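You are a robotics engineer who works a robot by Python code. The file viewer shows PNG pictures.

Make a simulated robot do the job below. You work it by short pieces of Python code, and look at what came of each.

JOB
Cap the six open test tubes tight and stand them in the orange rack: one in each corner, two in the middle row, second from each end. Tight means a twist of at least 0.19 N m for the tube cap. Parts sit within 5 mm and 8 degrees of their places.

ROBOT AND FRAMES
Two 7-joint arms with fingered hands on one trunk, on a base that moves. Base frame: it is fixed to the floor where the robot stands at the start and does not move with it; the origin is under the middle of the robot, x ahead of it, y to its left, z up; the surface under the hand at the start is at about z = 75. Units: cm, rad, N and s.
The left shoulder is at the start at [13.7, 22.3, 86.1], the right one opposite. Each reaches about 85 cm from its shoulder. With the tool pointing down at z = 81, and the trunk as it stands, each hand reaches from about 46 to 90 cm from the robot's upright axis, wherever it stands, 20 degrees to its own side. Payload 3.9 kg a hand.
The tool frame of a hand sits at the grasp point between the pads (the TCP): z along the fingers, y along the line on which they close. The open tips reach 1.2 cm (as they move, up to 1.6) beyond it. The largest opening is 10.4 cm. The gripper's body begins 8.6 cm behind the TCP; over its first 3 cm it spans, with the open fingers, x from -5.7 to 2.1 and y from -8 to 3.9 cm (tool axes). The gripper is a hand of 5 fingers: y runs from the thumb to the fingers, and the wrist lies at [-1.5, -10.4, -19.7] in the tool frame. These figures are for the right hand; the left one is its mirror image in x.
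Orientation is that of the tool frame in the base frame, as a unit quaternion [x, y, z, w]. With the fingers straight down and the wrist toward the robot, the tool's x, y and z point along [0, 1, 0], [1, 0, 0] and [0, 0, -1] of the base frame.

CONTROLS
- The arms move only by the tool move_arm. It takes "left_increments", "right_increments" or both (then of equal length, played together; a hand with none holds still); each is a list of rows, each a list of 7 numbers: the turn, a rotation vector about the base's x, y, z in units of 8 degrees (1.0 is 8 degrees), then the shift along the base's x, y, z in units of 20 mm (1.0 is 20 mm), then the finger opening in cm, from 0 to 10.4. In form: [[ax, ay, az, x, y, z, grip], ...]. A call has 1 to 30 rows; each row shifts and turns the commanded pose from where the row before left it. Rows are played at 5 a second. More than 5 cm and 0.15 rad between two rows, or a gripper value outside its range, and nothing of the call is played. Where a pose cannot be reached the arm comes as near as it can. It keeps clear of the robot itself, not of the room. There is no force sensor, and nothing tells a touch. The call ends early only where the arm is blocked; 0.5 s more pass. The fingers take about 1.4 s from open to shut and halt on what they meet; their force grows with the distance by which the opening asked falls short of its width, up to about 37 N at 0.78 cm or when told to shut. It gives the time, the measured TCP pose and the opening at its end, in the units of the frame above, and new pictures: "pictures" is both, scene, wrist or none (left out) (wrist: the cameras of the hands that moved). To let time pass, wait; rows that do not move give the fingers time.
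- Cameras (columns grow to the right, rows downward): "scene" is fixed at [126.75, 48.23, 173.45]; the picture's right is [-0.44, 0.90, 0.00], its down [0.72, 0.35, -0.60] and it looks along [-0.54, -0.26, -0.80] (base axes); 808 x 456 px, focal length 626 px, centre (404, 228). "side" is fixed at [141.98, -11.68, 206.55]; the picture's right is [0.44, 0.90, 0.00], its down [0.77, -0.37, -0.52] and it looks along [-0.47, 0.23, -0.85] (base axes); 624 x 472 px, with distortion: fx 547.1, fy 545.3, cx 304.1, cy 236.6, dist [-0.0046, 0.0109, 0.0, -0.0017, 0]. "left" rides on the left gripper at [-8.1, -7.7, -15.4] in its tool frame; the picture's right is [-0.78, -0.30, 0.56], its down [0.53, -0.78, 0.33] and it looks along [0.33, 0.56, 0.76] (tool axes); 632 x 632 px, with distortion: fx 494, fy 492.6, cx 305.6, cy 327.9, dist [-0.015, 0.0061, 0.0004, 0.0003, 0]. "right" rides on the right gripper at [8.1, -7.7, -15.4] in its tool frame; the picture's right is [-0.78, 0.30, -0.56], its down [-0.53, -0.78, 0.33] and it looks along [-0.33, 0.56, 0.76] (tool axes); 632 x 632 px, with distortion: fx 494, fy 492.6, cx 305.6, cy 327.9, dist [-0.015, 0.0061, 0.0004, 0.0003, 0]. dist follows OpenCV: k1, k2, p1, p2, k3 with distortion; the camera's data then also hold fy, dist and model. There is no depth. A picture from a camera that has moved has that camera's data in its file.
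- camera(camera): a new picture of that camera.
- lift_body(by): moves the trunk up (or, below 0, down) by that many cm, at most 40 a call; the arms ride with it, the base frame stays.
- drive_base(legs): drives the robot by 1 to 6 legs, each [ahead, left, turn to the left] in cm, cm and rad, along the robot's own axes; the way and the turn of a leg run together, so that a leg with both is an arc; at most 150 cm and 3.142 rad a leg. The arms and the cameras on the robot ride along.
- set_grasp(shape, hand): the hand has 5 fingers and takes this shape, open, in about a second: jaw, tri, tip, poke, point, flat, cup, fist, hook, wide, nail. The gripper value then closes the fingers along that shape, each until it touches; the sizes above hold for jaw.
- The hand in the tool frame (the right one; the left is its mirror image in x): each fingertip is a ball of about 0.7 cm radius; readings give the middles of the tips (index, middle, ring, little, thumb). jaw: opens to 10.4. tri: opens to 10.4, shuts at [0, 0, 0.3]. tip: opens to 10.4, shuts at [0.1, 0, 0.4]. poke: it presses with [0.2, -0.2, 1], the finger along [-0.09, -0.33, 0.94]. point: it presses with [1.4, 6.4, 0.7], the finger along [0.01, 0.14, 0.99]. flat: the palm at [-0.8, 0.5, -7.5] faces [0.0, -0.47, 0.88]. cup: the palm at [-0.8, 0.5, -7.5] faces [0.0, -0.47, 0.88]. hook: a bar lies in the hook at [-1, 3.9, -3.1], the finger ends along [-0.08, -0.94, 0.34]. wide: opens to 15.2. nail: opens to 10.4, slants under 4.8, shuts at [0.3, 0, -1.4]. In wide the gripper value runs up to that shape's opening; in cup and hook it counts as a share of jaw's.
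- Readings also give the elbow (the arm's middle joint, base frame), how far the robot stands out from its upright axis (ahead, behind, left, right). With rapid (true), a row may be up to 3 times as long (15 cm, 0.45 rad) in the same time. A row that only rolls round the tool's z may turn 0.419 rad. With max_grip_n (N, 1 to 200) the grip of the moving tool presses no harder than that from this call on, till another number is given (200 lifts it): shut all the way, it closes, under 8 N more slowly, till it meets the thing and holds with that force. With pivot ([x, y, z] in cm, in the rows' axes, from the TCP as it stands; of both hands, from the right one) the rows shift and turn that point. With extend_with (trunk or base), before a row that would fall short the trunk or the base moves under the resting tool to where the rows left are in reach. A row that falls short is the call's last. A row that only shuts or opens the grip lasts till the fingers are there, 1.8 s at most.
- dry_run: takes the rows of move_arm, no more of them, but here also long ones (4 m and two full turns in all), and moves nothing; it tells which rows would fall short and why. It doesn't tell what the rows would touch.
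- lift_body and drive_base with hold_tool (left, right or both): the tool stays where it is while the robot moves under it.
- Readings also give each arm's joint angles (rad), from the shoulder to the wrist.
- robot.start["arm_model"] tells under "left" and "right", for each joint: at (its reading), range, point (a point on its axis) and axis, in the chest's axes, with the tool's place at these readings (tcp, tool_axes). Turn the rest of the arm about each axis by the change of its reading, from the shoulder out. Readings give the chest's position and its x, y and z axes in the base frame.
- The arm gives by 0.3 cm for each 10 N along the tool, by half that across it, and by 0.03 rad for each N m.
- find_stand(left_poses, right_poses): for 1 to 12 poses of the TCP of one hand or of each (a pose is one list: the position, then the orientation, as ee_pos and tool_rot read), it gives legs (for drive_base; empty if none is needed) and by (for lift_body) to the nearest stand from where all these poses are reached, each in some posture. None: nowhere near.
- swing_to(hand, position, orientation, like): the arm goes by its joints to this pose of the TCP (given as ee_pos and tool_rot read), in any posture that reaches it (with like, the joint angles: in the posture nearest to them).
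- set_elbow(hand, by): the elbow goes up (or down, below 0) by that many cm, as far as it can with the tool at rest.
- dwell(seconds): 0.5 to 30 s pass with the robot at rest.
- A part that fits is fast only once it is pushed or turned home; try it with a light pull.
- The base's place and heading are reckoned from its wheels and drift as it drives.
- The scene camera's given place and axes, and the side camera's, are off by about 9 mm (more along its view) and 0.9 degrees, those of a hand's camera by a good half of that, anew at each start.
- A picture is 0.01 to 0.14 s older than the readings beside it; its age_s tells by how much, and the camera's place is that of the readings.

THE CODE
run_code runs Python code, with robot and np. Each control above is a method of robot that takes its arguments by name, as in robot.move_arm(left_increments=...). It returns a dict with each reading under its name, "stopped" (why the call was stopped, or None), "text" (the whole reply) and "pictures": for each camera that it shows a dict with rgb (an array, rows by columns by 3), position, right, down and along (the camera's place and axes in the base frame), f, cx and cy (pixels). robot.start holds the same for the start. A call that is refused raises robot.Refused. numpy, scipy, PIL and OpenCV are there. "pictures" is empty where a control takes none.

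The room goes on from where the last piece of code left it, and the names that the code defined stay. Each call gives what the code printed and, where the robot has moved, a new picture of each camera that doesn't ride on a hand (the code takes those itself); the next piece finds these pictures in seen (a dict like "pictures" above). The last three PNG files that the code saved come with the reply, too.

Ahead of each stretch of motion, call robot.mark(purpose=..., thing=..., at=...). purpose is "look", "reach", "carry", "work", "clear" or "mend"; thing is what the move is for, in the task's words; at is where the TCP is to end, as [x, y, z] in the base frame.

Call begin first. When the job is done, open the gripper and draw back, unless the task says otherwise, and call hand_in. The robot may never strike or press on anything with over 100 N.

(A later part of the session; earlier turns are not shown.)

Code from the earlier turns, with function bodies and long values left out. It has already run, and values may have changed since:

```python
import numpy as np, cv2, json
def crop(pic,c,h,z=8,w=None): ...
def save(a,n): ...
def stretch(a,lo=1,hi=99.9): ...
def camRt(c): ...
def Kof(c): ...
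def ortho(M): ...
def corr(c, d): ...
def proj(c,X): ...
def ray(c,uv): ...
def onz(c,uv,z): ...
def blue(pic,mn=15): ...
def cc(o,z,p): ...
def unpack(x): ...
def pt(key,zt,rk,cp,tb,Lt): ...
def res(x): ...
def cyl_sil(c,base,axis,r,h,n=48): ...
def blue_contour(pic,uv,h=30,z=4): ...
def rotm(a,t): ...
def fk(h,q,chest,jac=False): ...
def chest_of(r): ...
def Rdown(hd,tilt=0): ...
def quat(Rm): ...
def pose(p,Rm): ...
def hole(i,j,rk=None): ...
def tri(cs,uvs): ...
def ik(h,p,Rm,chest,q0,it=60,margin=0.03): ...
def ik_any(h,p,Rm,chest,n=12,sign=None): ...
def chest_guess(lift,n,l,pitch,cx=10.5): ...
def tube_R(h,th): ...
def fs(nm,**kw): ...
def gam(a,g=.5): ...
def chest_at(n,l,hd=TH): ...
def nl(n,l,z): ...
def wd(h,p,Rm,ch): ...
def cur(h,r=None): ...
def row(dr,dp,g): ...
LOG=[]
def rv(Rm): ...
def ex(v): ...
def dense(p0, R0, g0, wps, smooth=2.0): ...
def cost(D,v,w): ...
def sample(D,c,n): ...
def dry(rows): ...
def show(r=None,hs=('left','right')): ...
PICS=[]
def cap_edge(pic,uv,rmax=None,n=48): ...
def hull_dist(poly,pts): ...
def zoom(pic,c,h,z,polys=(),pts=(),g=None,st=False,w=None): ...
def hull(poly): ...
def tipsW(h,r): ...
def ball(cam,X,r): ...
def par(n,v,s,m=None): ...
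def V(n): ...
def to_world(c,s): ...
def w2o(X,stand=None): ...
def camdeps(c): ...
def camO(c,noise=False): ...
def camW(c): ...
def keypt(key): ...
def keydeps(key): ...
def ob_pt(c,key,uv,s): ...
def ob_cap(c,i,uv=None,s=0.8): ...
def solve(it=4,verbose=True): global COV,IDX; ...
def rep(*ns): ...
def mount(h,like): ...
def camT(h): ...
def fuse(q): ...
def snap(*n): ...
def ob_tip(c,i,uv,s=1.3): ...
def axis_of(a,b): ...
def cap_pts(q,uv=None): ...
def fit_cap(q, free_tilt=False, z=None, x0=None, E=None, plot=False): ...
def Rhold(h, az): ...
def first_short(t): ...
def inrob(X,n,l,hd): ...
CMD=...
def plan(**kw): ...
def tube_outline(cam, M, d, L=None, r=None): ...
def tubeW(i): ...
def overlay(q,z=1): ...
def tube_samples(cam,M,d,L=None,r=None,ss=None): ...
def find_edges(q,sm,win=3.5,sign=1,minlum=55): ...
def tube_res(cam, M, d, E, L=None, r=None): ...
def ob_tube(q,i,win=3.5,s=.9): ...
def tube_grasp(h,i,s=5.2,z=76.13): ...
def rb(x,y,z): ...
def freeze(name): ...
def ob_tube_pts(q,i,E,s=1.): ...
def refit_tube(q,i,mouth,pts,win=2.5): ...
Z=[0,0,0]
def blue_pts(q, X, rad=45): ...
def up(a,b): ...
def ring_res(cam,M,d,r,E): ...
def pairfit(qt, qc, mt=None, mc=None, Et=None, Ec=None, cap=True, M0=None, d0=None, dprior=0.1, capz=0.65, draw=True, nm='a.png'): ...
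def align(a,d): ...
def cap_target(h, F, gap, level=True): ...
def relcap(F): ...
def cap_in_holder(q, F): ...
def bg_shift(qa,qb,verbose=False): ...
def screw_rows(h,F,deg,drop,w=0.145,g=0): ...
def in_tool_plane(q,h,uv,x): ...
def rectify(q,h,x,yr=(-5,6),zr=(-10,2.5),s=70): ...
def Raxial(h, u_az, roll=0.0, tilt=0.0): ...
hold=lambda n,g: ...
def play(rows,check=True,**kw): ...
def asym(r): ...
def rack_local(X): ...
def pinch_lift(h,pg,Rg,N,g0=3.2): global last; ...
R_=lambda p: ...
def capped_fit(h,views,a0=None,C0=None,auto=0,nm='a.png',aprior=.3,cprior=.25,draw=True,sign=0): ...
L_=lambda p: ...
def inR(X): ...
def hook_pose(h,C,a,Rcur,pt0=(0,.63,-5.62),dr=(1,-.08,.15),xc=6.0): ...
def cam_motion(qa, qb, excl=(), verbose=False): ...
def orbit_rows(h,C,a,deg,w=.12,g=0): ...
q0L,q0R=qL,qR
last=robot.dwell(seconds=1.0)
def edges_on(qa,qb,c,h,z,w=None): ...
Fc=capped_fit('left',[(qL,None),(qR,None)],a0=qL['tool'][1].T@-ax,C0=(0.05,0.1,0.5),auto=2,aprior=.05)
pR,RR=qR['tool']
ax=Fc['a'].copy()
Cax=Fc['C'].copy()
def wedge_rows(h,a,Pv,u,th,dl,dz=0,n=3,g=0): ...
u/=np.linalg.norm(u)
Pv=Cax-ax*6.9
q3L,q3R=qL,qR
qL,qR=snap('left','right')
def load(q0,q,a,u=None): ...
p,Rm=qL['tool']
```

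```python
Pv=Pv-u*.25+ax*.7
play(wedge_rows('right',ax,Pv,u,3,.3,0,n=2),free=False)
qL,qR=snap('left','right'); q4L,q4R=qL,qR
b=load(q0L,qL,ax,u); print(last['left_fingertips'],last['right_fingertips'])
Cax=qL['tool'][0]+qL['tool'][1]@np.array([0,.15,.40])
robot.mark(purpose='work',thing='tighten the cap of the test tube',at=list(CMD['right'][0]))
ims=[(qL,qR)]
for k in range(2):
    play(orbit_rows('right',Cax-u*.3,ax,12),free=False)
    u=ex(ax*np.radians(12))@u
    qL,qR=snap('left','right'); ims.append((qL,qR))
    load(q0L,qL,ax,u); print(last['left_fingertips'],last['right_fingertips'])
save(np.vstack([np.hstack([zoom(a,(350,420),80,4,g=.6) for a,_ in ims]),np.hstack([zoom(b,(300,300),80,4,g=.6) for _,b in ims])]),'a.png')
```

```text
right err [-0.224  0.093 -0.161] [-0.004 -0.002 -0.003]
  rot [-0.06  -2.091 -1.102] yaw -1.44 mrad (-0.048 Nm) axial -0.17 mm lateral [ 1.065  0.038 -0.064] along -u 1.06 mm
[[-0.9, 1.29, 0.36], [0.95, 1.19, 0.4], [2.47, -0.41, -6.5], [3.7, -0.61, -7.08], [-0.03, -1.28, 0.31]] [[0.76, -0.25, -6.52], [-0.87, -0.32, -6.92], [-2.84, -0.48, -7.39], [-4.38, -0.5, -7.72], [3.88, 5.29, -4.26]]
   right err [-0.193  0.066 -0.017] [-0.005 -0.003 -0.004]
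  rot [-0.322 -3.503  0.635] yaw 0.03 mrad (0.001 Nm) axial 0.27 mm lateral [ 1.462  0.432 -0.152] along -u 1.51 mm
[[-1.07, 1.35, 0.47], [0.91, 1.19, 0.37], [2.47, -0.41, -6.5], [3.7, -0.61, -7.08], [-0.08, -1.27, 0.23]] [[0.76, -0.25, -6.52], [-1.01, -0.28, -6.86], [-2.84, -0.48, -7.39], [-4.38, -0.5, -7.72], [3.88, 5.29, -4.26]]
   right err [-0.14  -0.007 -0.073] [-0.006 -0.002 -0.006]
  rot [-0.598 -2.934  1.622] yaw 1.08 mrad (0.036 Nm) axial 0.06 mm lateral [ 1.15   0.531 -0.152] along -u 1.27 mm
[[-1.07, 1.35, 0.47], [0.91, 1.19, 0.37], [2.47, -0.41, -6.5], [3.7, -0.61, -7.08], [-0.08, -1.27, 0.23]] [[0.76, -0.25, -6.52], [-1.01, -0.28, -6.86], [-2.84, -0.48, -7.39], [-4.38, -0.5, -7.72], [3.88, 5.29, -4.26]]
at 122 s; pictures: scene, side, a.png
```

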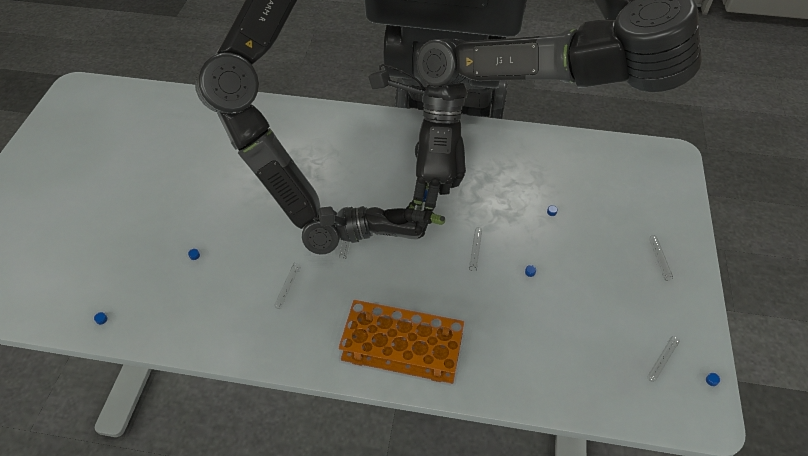

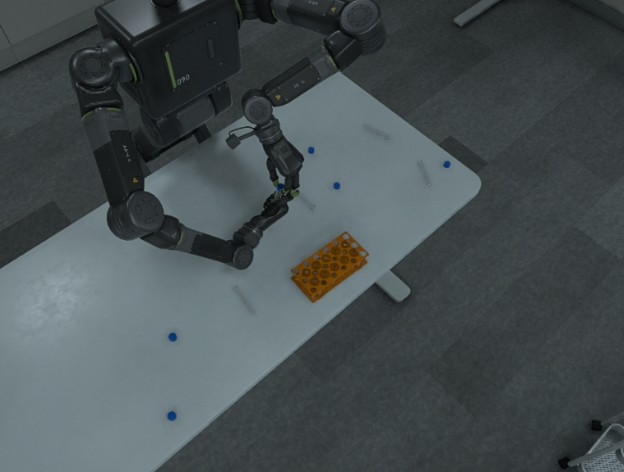

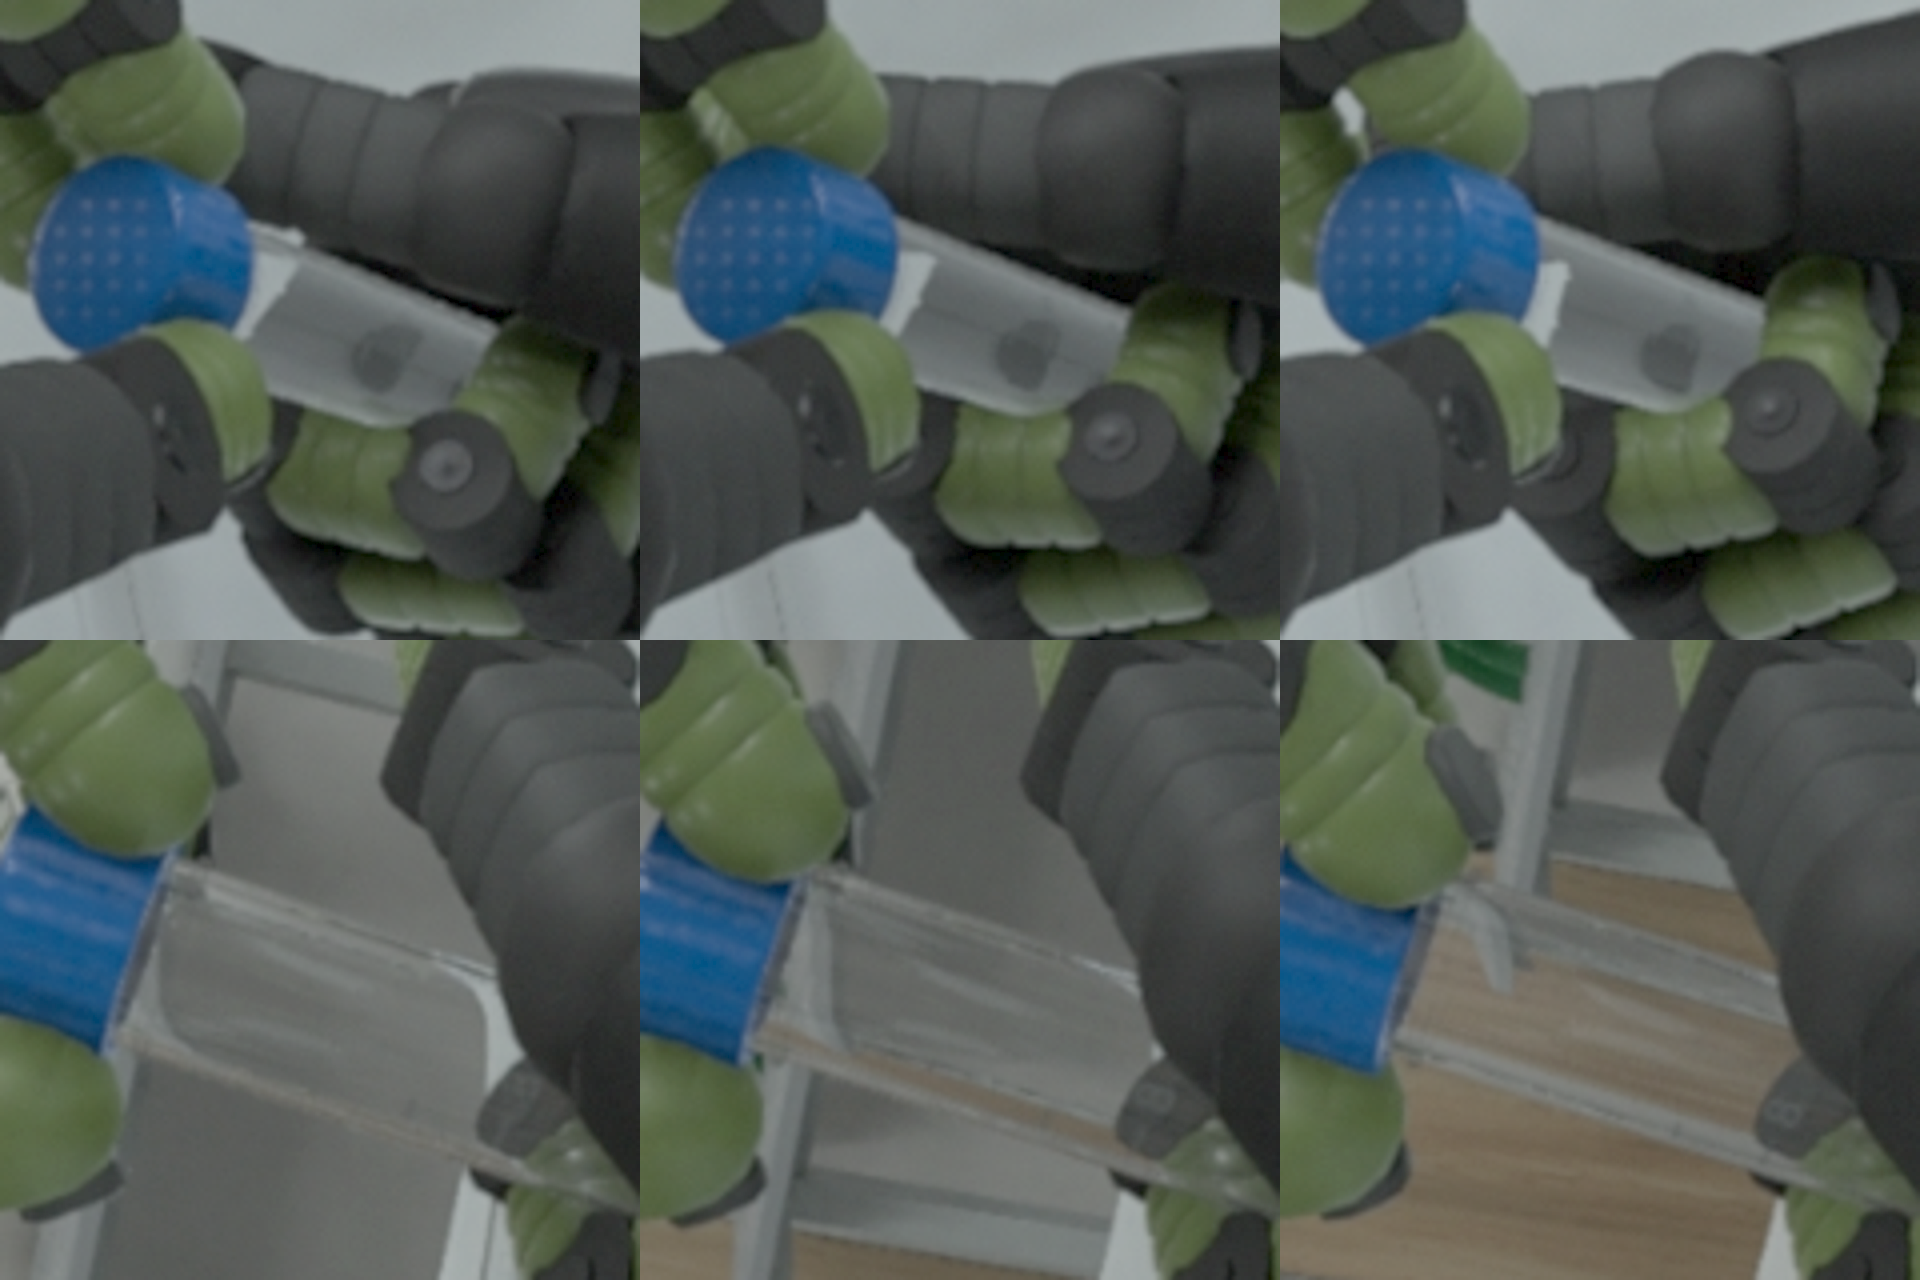

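```python
save(np.hstack([gam(qL['rgb'],.6),gam(qR['rgb'],.6),edges_on(q3R,qR,(316,316),316,1)]),'a.png')
save(np.hstack([zoom(q,(330,220),75,4,g=.6) for q in (q3R,q4R,qR)]),'b.png')
show(); print(robot.start['arm_model']['right'])
print(robot.start['text'][:3000])
```

```text
t 122.2 stopped None chest [27.24, 9.91, 120.87]
left [63.88 21.68 92.9 ] x [-0.406  0.911 -0.068] z [-0.038 -0.092 -0.995] hd 23.7 w 0.93 
   q [1.745, 0.309, -1.99, 2.192, 0.93, -1.426, 2.192] elb [53.34, 48.4, 125.03] 
   tips [[-1.07, 1.35, 0.47], [0.91, 1.19, 0.37], [2.47, -0.41, -6.5], [3.7, -0.61, -7.08], [-0.08, -1.27, 0.23]]
right [58.68 21.63 89.04] x [0.454 0.086 0.887] z [-0.845  0.358  0.398] hd 73.1 w 0.0 
   q [1.091, 0.393, -2.135, 1.213, -2.669, -1.21, -0.607] elb [65.54, -14.12, 105.33] 
   tips [[0.76, -0.25, -6.52], [-1.01, -0.28, -6.86], [-2.84, -0.48, -7.39], [-4.38, -0.5, -7.72], [3.88, 5.29, -4.26]]
{'at': [2.46406, 0.41609, -1.02276, 1.48667, -1.83731, 1.99526, -2.18602], 'range': [[-1.15192, 2.96706], [-0.40143, 2.56563], [-2.56563, 2.56563], [0.03491, 2.51327], [-2.86234, 2.86234], [-2.00713, 2.00713], [-3.00197, 3.00197]], 'point': [[3.69, -15.46, -0.06], [3.69, -22.42, -0.07], [9.3, -26.39, 6.95], [22.02, -34.11, 24.52], [21.8, -27.86, 32.17], [18.84, -12.57, 45.61], [23.8, -12.57, 43.22]], 'axis': [[0.0006, -1.0, -0.0011], [0.7814, 0.0012, -0.6241], [0.5711, -0.4046, 0.7143], [-0.7981, -0.4775, 0.3676], [-0.1436, 0.7432, 0.6535], [-0.3543, 0.5779, -0.7352], [0.9012, 0.0012, -0.4334]], 'slides': [False, False, False, False, False, False, False], 'tcp': [37.17, -11.04, 32.88], 'tool_axes': [[-0.0007, 1.0, 0.0013], [0.8885, 0.0, 0.4589], [0.4589, 0.0015, -0.8885]]}
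time: 0.0
left_ee_pos: [44.23, 37.99, 102.93]
left_tool_rot: [0.707, 0.707, -0.002, 0.0]
left_grip_width: 10.38
left_shape: jaw
left_fingertips: [[-0.6, 5.78, 0.3], [1.08, 5.84, 0.4], [2.79, 6.0, -0.01], [4.26, 5.7, -1.89], [-0.06, -5.91, 0.17]]
left_joint angles: [2.96, 1.178, -1.36, 1.679, 1.737, -2.014, 0.55]
left_elbow: [22.2, 51.69, 98.0]
right_ee_pos: [58.94, -10.81, 99.91]
right_tool_rot: [0.707, 0.707, -0.001, 0.0]
right_grip_width: 10.35
right_shape: jaw
right_fingertips: [[0.65, 5.75, 0.31], [-1.08, 5.89, 0.4], [-2.75, 5.89, -0.06], [-4.28, 5.72, -1.87], [-0.05, -5.89, 0.2]]
right_joint angles: [2.464, 0.415, -1.023, 1.487, -1.838, 1.995, -2.187]
right_elbow: [41.39, -33.81, 99.73]
trunk travel left (down, up): [-2.5, 36.6]
robot x, y, heading: [-0.14, 0.29, 0.003]
stands out: [66.5, 46.2, 58.7, 41.8]
chest position: [10.52, 0.14, 87.86]
chest axes: [[0.8896, -0.0006, -0.4568], [0.0, 1.0, -0.0013], [0.4568, 0.0011, 0.8896]]
at 122 s; pictures: a.png, b.png
```

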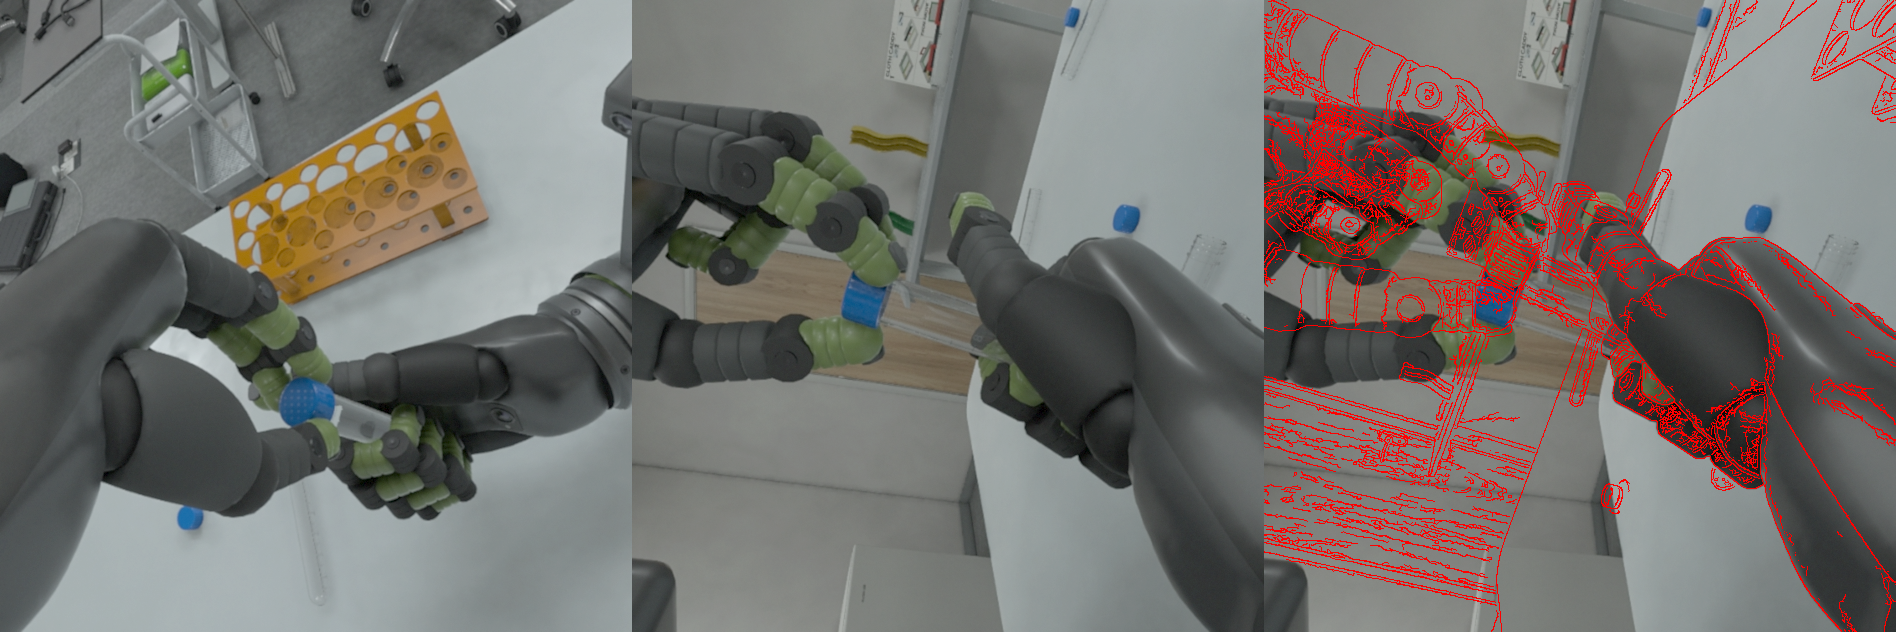

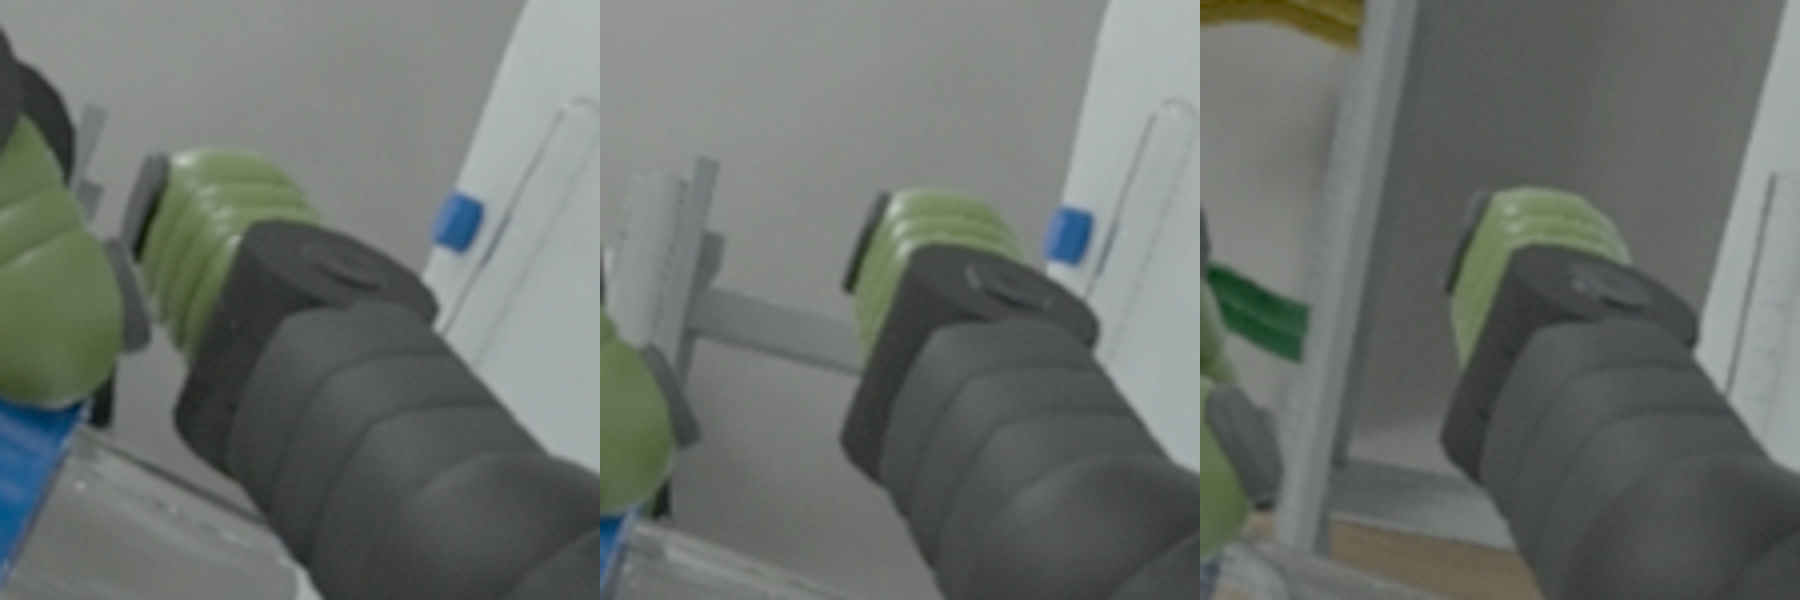

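```python
Pv=Cax-ax*6.9
robot.mark(purpose='work',thing='test tube: wedge it in the hook for tightening',at=list(CMD['right'][0]))
q5L,q5R=qL,qR; ims=[(qL,qR)]
for k in range(2):
    play(wedge_rows('right',ax,Pv,u,2.5,.3,0,n=2),free=False)
    qL,qR=snap('left','right'); ims.append((qL,qR))
    b=load(q0L,qL,ax,u); print(last['left_fingertips'],last['right_fingertips'])
    if -b[3:]@u>2.2: break
save(np.vstack([np.hstack([zoom(a,(350,420),80,4,g=.6) for a,_ in ims]),np.hstack([zoom(b,(290,320),80,4,g=.6) for _,b in ims])]),'a.png')
```

```text
right err [-0.401 -0.016 -0.163] [-0.001 -0.009 -0.001]
  rot [ 0.069 -5.43   2.95 ] yaw 2.01 mrad (0.067 Nm) axial 0.48 mm lateral [ 2.042  0.593 -0.211] along -u 2.14 mm
[[-1.07, 1.35, 0.47], [0.91, 1.19, 0.37], [2.47, -0.41, -6.5], [3.7, -0.61, -7.08], [-0.2, -1.18, 0.28]] [[0.76, -0.25, -6.52], [-1.01, -0.28, -6.86], [-2.84, -0.48, -7.39], [-4.38, -0.5, -7.72], [3.88, 5.29, -4.26]]
   right err [-0.468  0.076 -0.062] [ 0.001 -0.009  0.001]
  rot [ 1.366 -7.486  4.017] yaw 2.78 mrad (0.093 Nm) axial 0.84 mm lateral [ 3.262  1.31  -0.398] along -u 3.53 mm
[[-1.11, 1.49, 0.39], [0.69, 1.32, 0.4], [2.47, -0.41, -6.5], [3.7, -0.61, -7.08], [0.03, -1.1, 0.24]] [[0.77, -0.27, -6.38], [-1.01, -0.28, -6.86], [-2.84, -0.48, -7.39], [-4.38, -0.5, -7.72], [3.88, 5.29, -4.26]]
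at 124 s; pictures: scene, side, a.png
```

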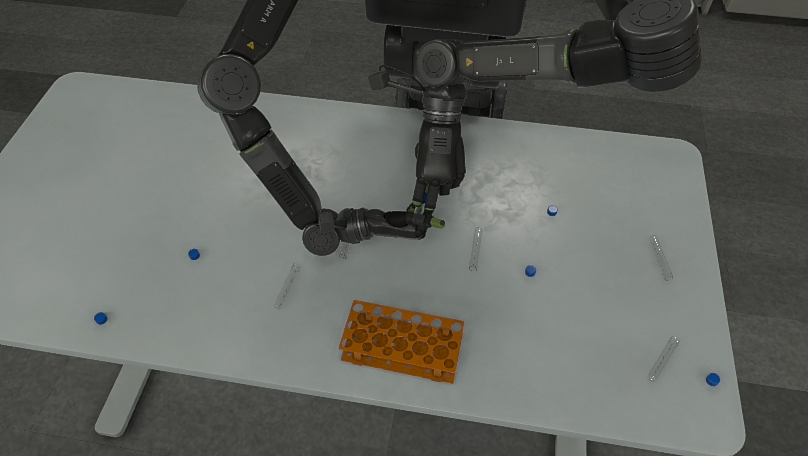

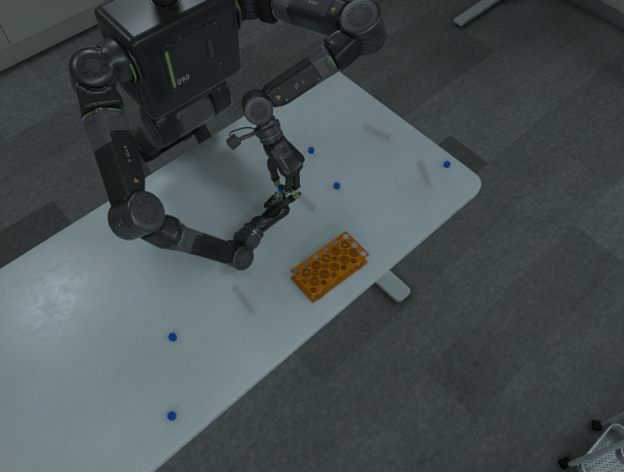

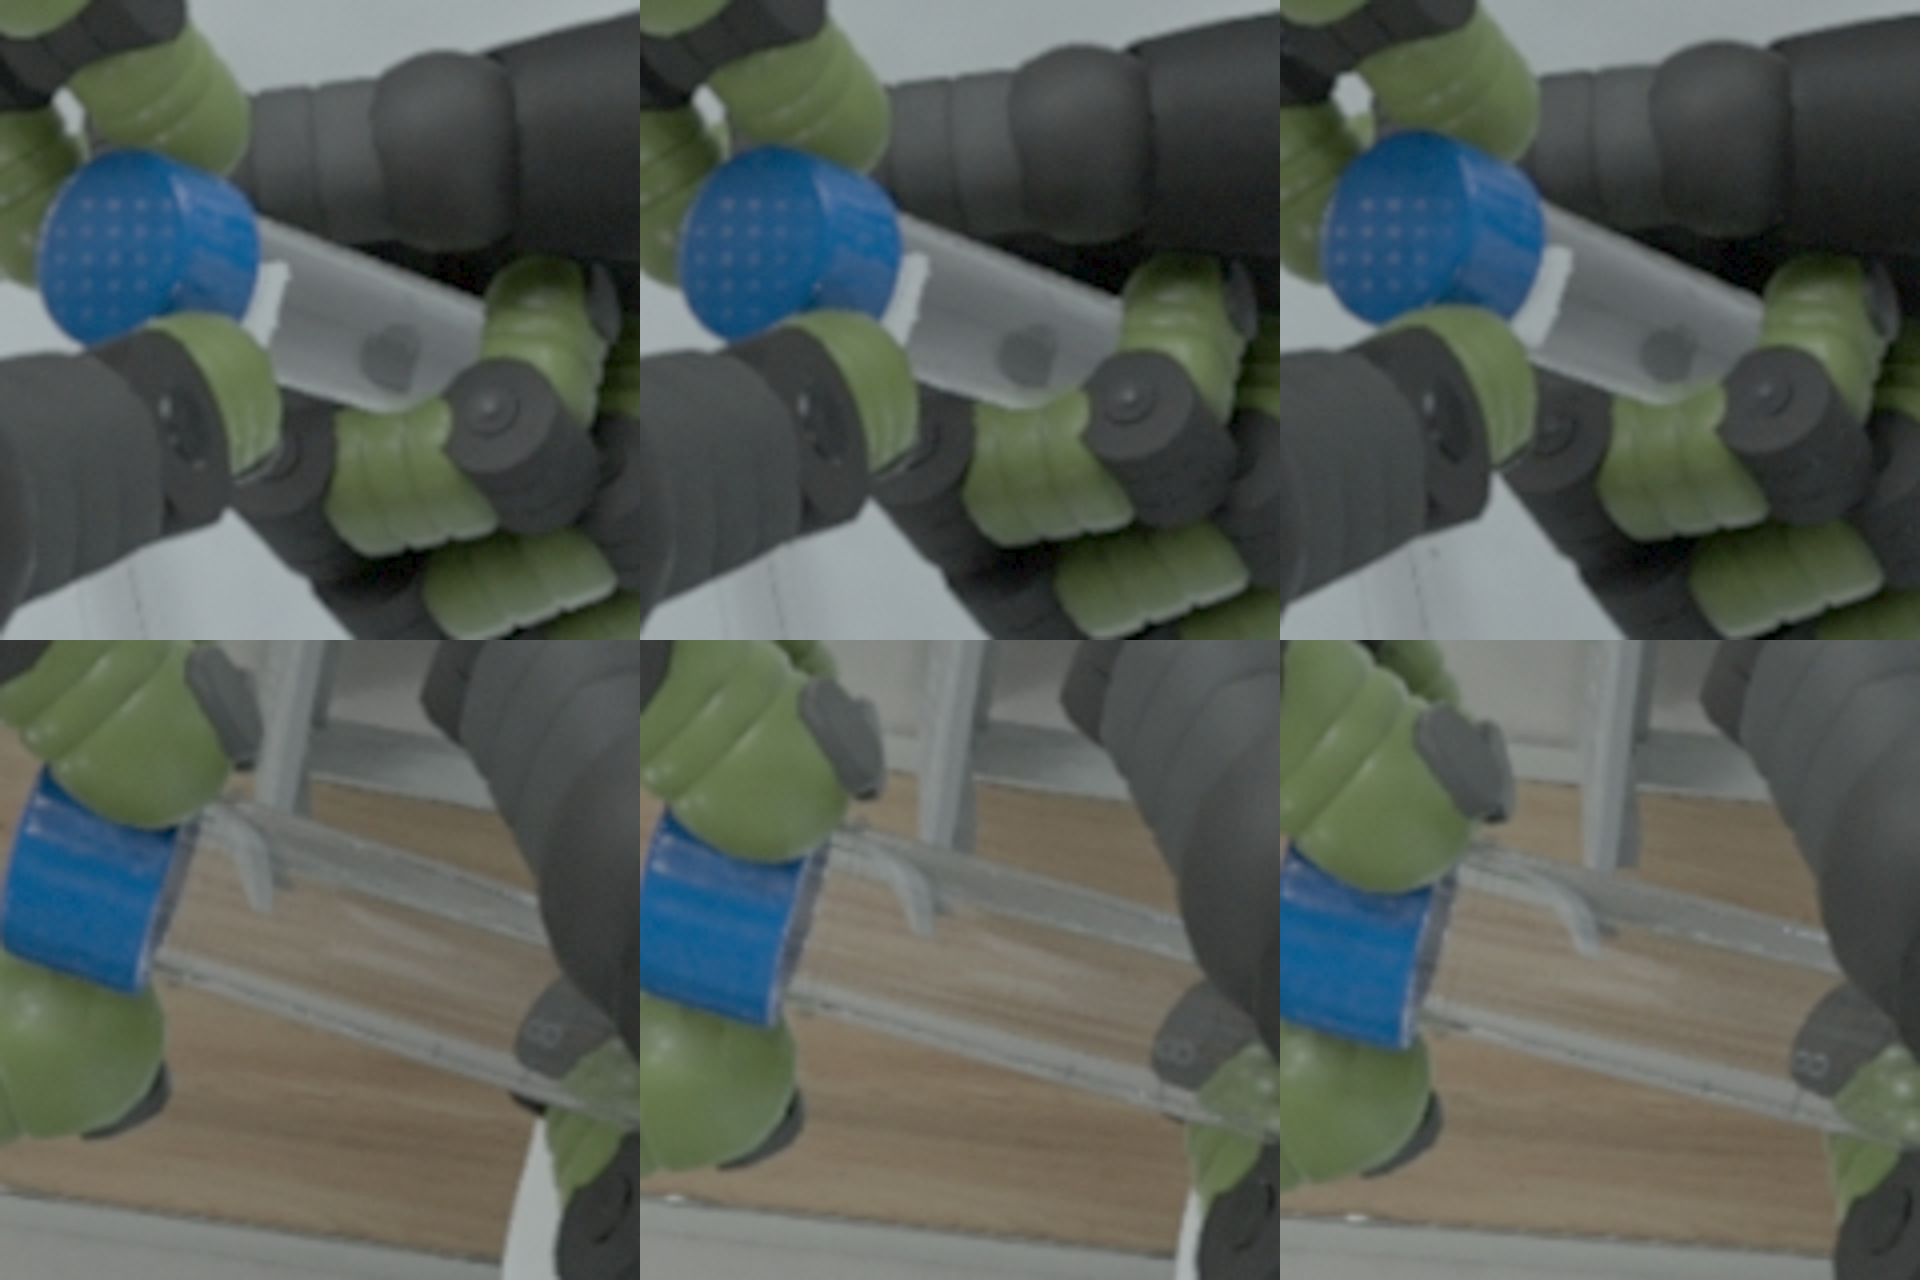

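```python
q6L,q6R=qL,qR
print(dry(orbit_rows('right',Cax-u*.5,ax,24)))
robot.mark(purpose='work',thing='tighten the cap of the test tube',at=list(CMD['right'][0]))
play({'left':[row(Z,Z,0)]*2},free=False,max_grip_n=20)
qL,qR=snap('left','right'); q7L,q7R=qL,qR; ims=[(qL,qR)]
load(q0L,qL,ax,u); print(last['left_fingertips'],last['right_fingertips'])
for k in range(2):
    try: play(orbit_rows('right',Cax-u*.5,ax,8),free=False)
    except RuntimeError as e: print(e); break
    qL,qR=snap('left','right'); ims.append((qL,qR))
    load(q0L,qL,ax,u); print(last['left_fingertips'],last['right_fingertips'])
save(np.vstack([np.hstack([zoom(a,(350,420),80,4,g=.6) for a,_ in ims]),np.hstack([zoom(b,(290,330),80,4,g=.6) for _,b in ims])]),'a.png')
```

```text
every row is in reach
   left err [ 0.497  0.08  -0.071] [ 0.005 -0.009  0.005]
  rot [ 1.366 -7.915  3.3  ] yaw 2.01 mrad (0.067 Nm) axial 0.67 mm lateral [ 3.51   1.337 -0.416] along -u 3.77 mm
[[-0.91, 1.67, 0.54], [0.91, 1.21, 0.38], [2.47, -0.41, -6.5], [3.7, -0.61, -7.08], [0.22, -1.09, 0.2]] [[0.77, -0.27, -6.38], [-1.01, -0.28, -6.86], [-2.84, -0.48, -7.39], [-4.38, -0.5, -7.72], [3.88, 5.29, -4.26]]
   right err [-0.503 -0.043 -0.125] [ 0.003 -0.01   0.002]
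  rot [ 1.232 -8.06   2.843] yaw 1.53 mrad (0.051 Nm) axial 0.87 mm lateral [ 2.948  1.427 -0.401] along -u 3.27 mm
[[-0.58, 1.78, 0.5], [0.93, 0.98, 0.41], [2.47, -0.41, -6.5], [3.7, -0.61, -7.08], [-0.09, -1.03, 0.18]] [[0.77, -0.27, -6.38], [-1.01, -0.28, -6.86], [-2.8, -0.43, -7.5], [-4.38, -0.5, -7.72], [3.88, 5.29, -4.26]]
   right err [-0.341 -0.099 -0.103] [ 0.004 -0.003 -0.004]
  rot [ 2.109 -7.594  5.05 ] yaw 3.82 mrad (0.127 Nm) axial 1.53 mm lateral [ 3.016  1.941 -0.491] along -u 3.50 mm
[[-0.89, 1.73, 0.56], [0.88, 0.91, 0.42], [2.47, -0.41, -6.5], [3.7, -0.61, -7.08], [-0.06, -1.02, 0.31]] [[0.77, -0.27, -6.38], [-1.01, -0.28, -6.86], [-2.8, -0.43, -7.5], [-4.38, -0.5, -7.72], [3.88, 5.29, -4.26]]
at 127 s; pictures: scene, side, a.png
```

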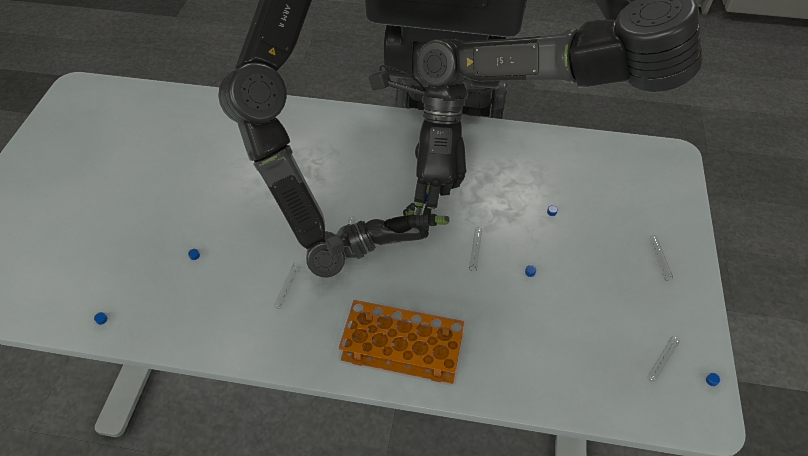

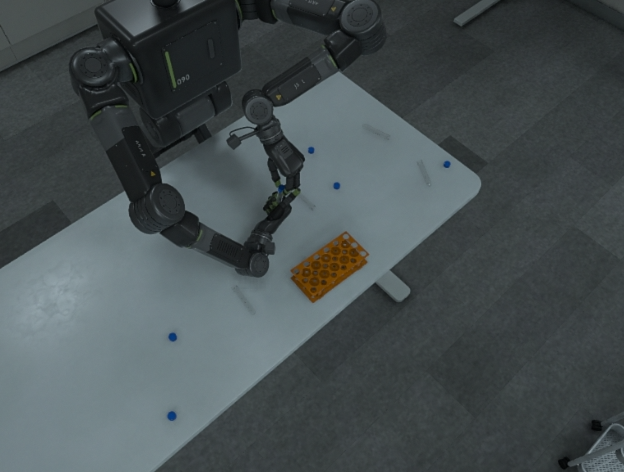

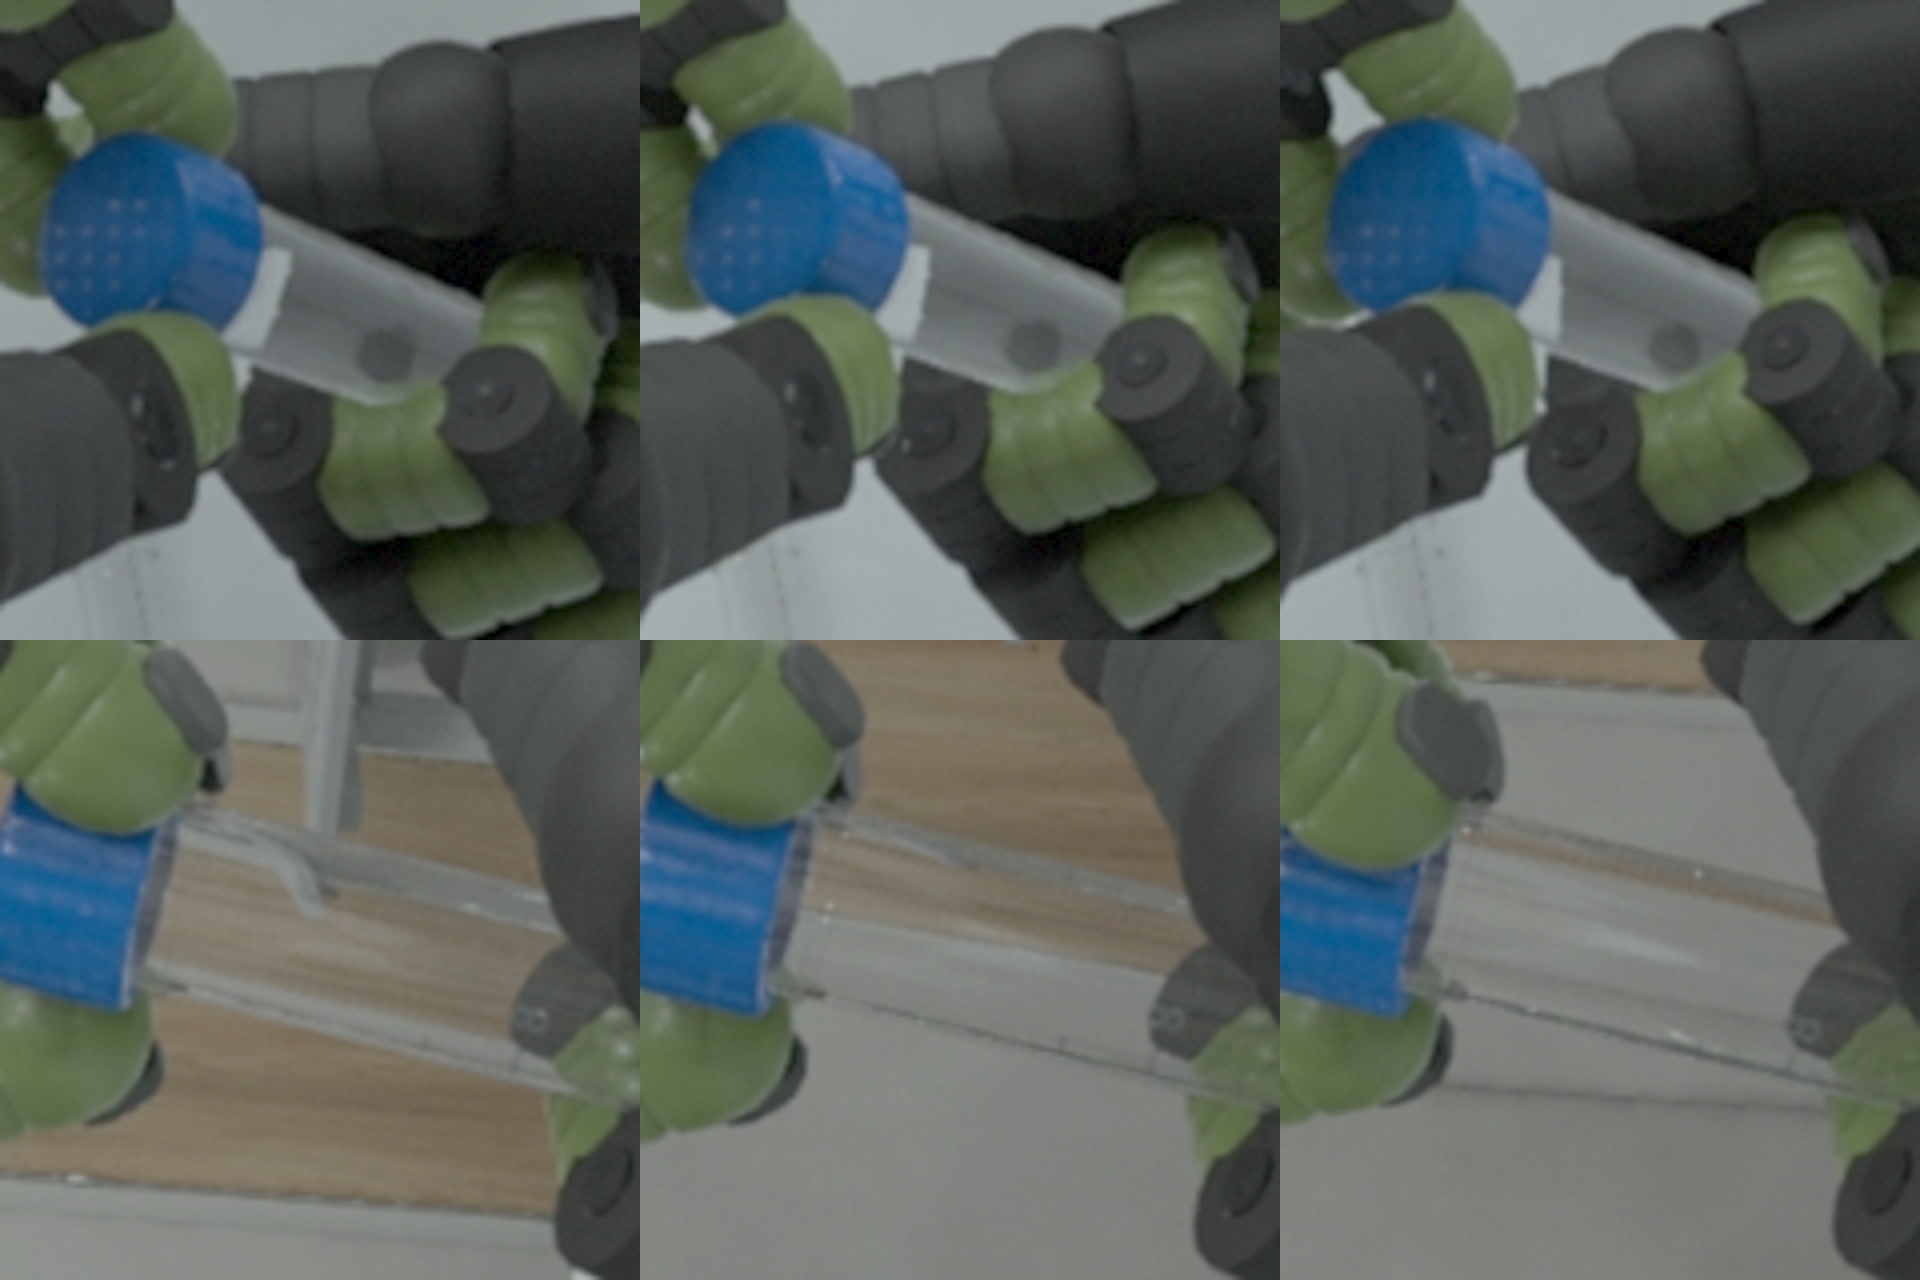

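```python
q8L,q8R=qL,qR
pL,RL=CMD['left']; Cax=pL+RL@np.array([-.05,.17,.45])
HK=dict(pt0=(0,1.0,-6.0),dr=(.955,.0,.31),xc=6.4)
p2,R2=hook_pose('right',Cax,ax,CMD['right'][1],**HK)
print(p2-CMD['right'][0],np.degrees(rv(R2@CMD['right'][1].T)))
robot.mark(purpose='mend',thing='test tube: take the side load off',at=list(p2))
rows,S=plan(v=.7,w=.06,right=[(p2,R2,0)]); play(rows,free=False)
qL,qR=snap('left','right'); q9L,q9R=qL,qR
load(q0L,qL,ax); print(last['left_fingertips'],last['right_fingertips'])
save(np.vstack([np.hstack([zoom(a,(350,420),80,4,g=.6) for a in (q8L,qL)]),np.hstack([zoom(b,(290,310),80,4,g=.6) for b in (q8R,qR)])]),'a.png')
```

```text
[-1.663 -0.79  -0.979] [  6.074 -10.199   1.392]
   right err [ 0.071  0.031 -0.115] [-0.006  0.003 -0.004]
  rot [-1.279  0.163 -1.498] yaw -1.52 mrad (-0.051 Nm) axial 0.02 mm lateral [-0.335  0.113 -0.001] 
[[-1.03, 1.31, 0.42], [0.87, 0.74, 0.45], [2.47, -0.41, -6.5], [3.7, -0.61, -7.08], [0.17, -1.36, 0.32]] [[0.71, -0.24, -6.56], [-1.01, -0.28, -6.86], [-2.81, -0.55, -7.44], [-4.38, -0.5, -7.72], [3.88, 5.29, -4.26]]
at 128 s; pictures: scene, side, a.png
```

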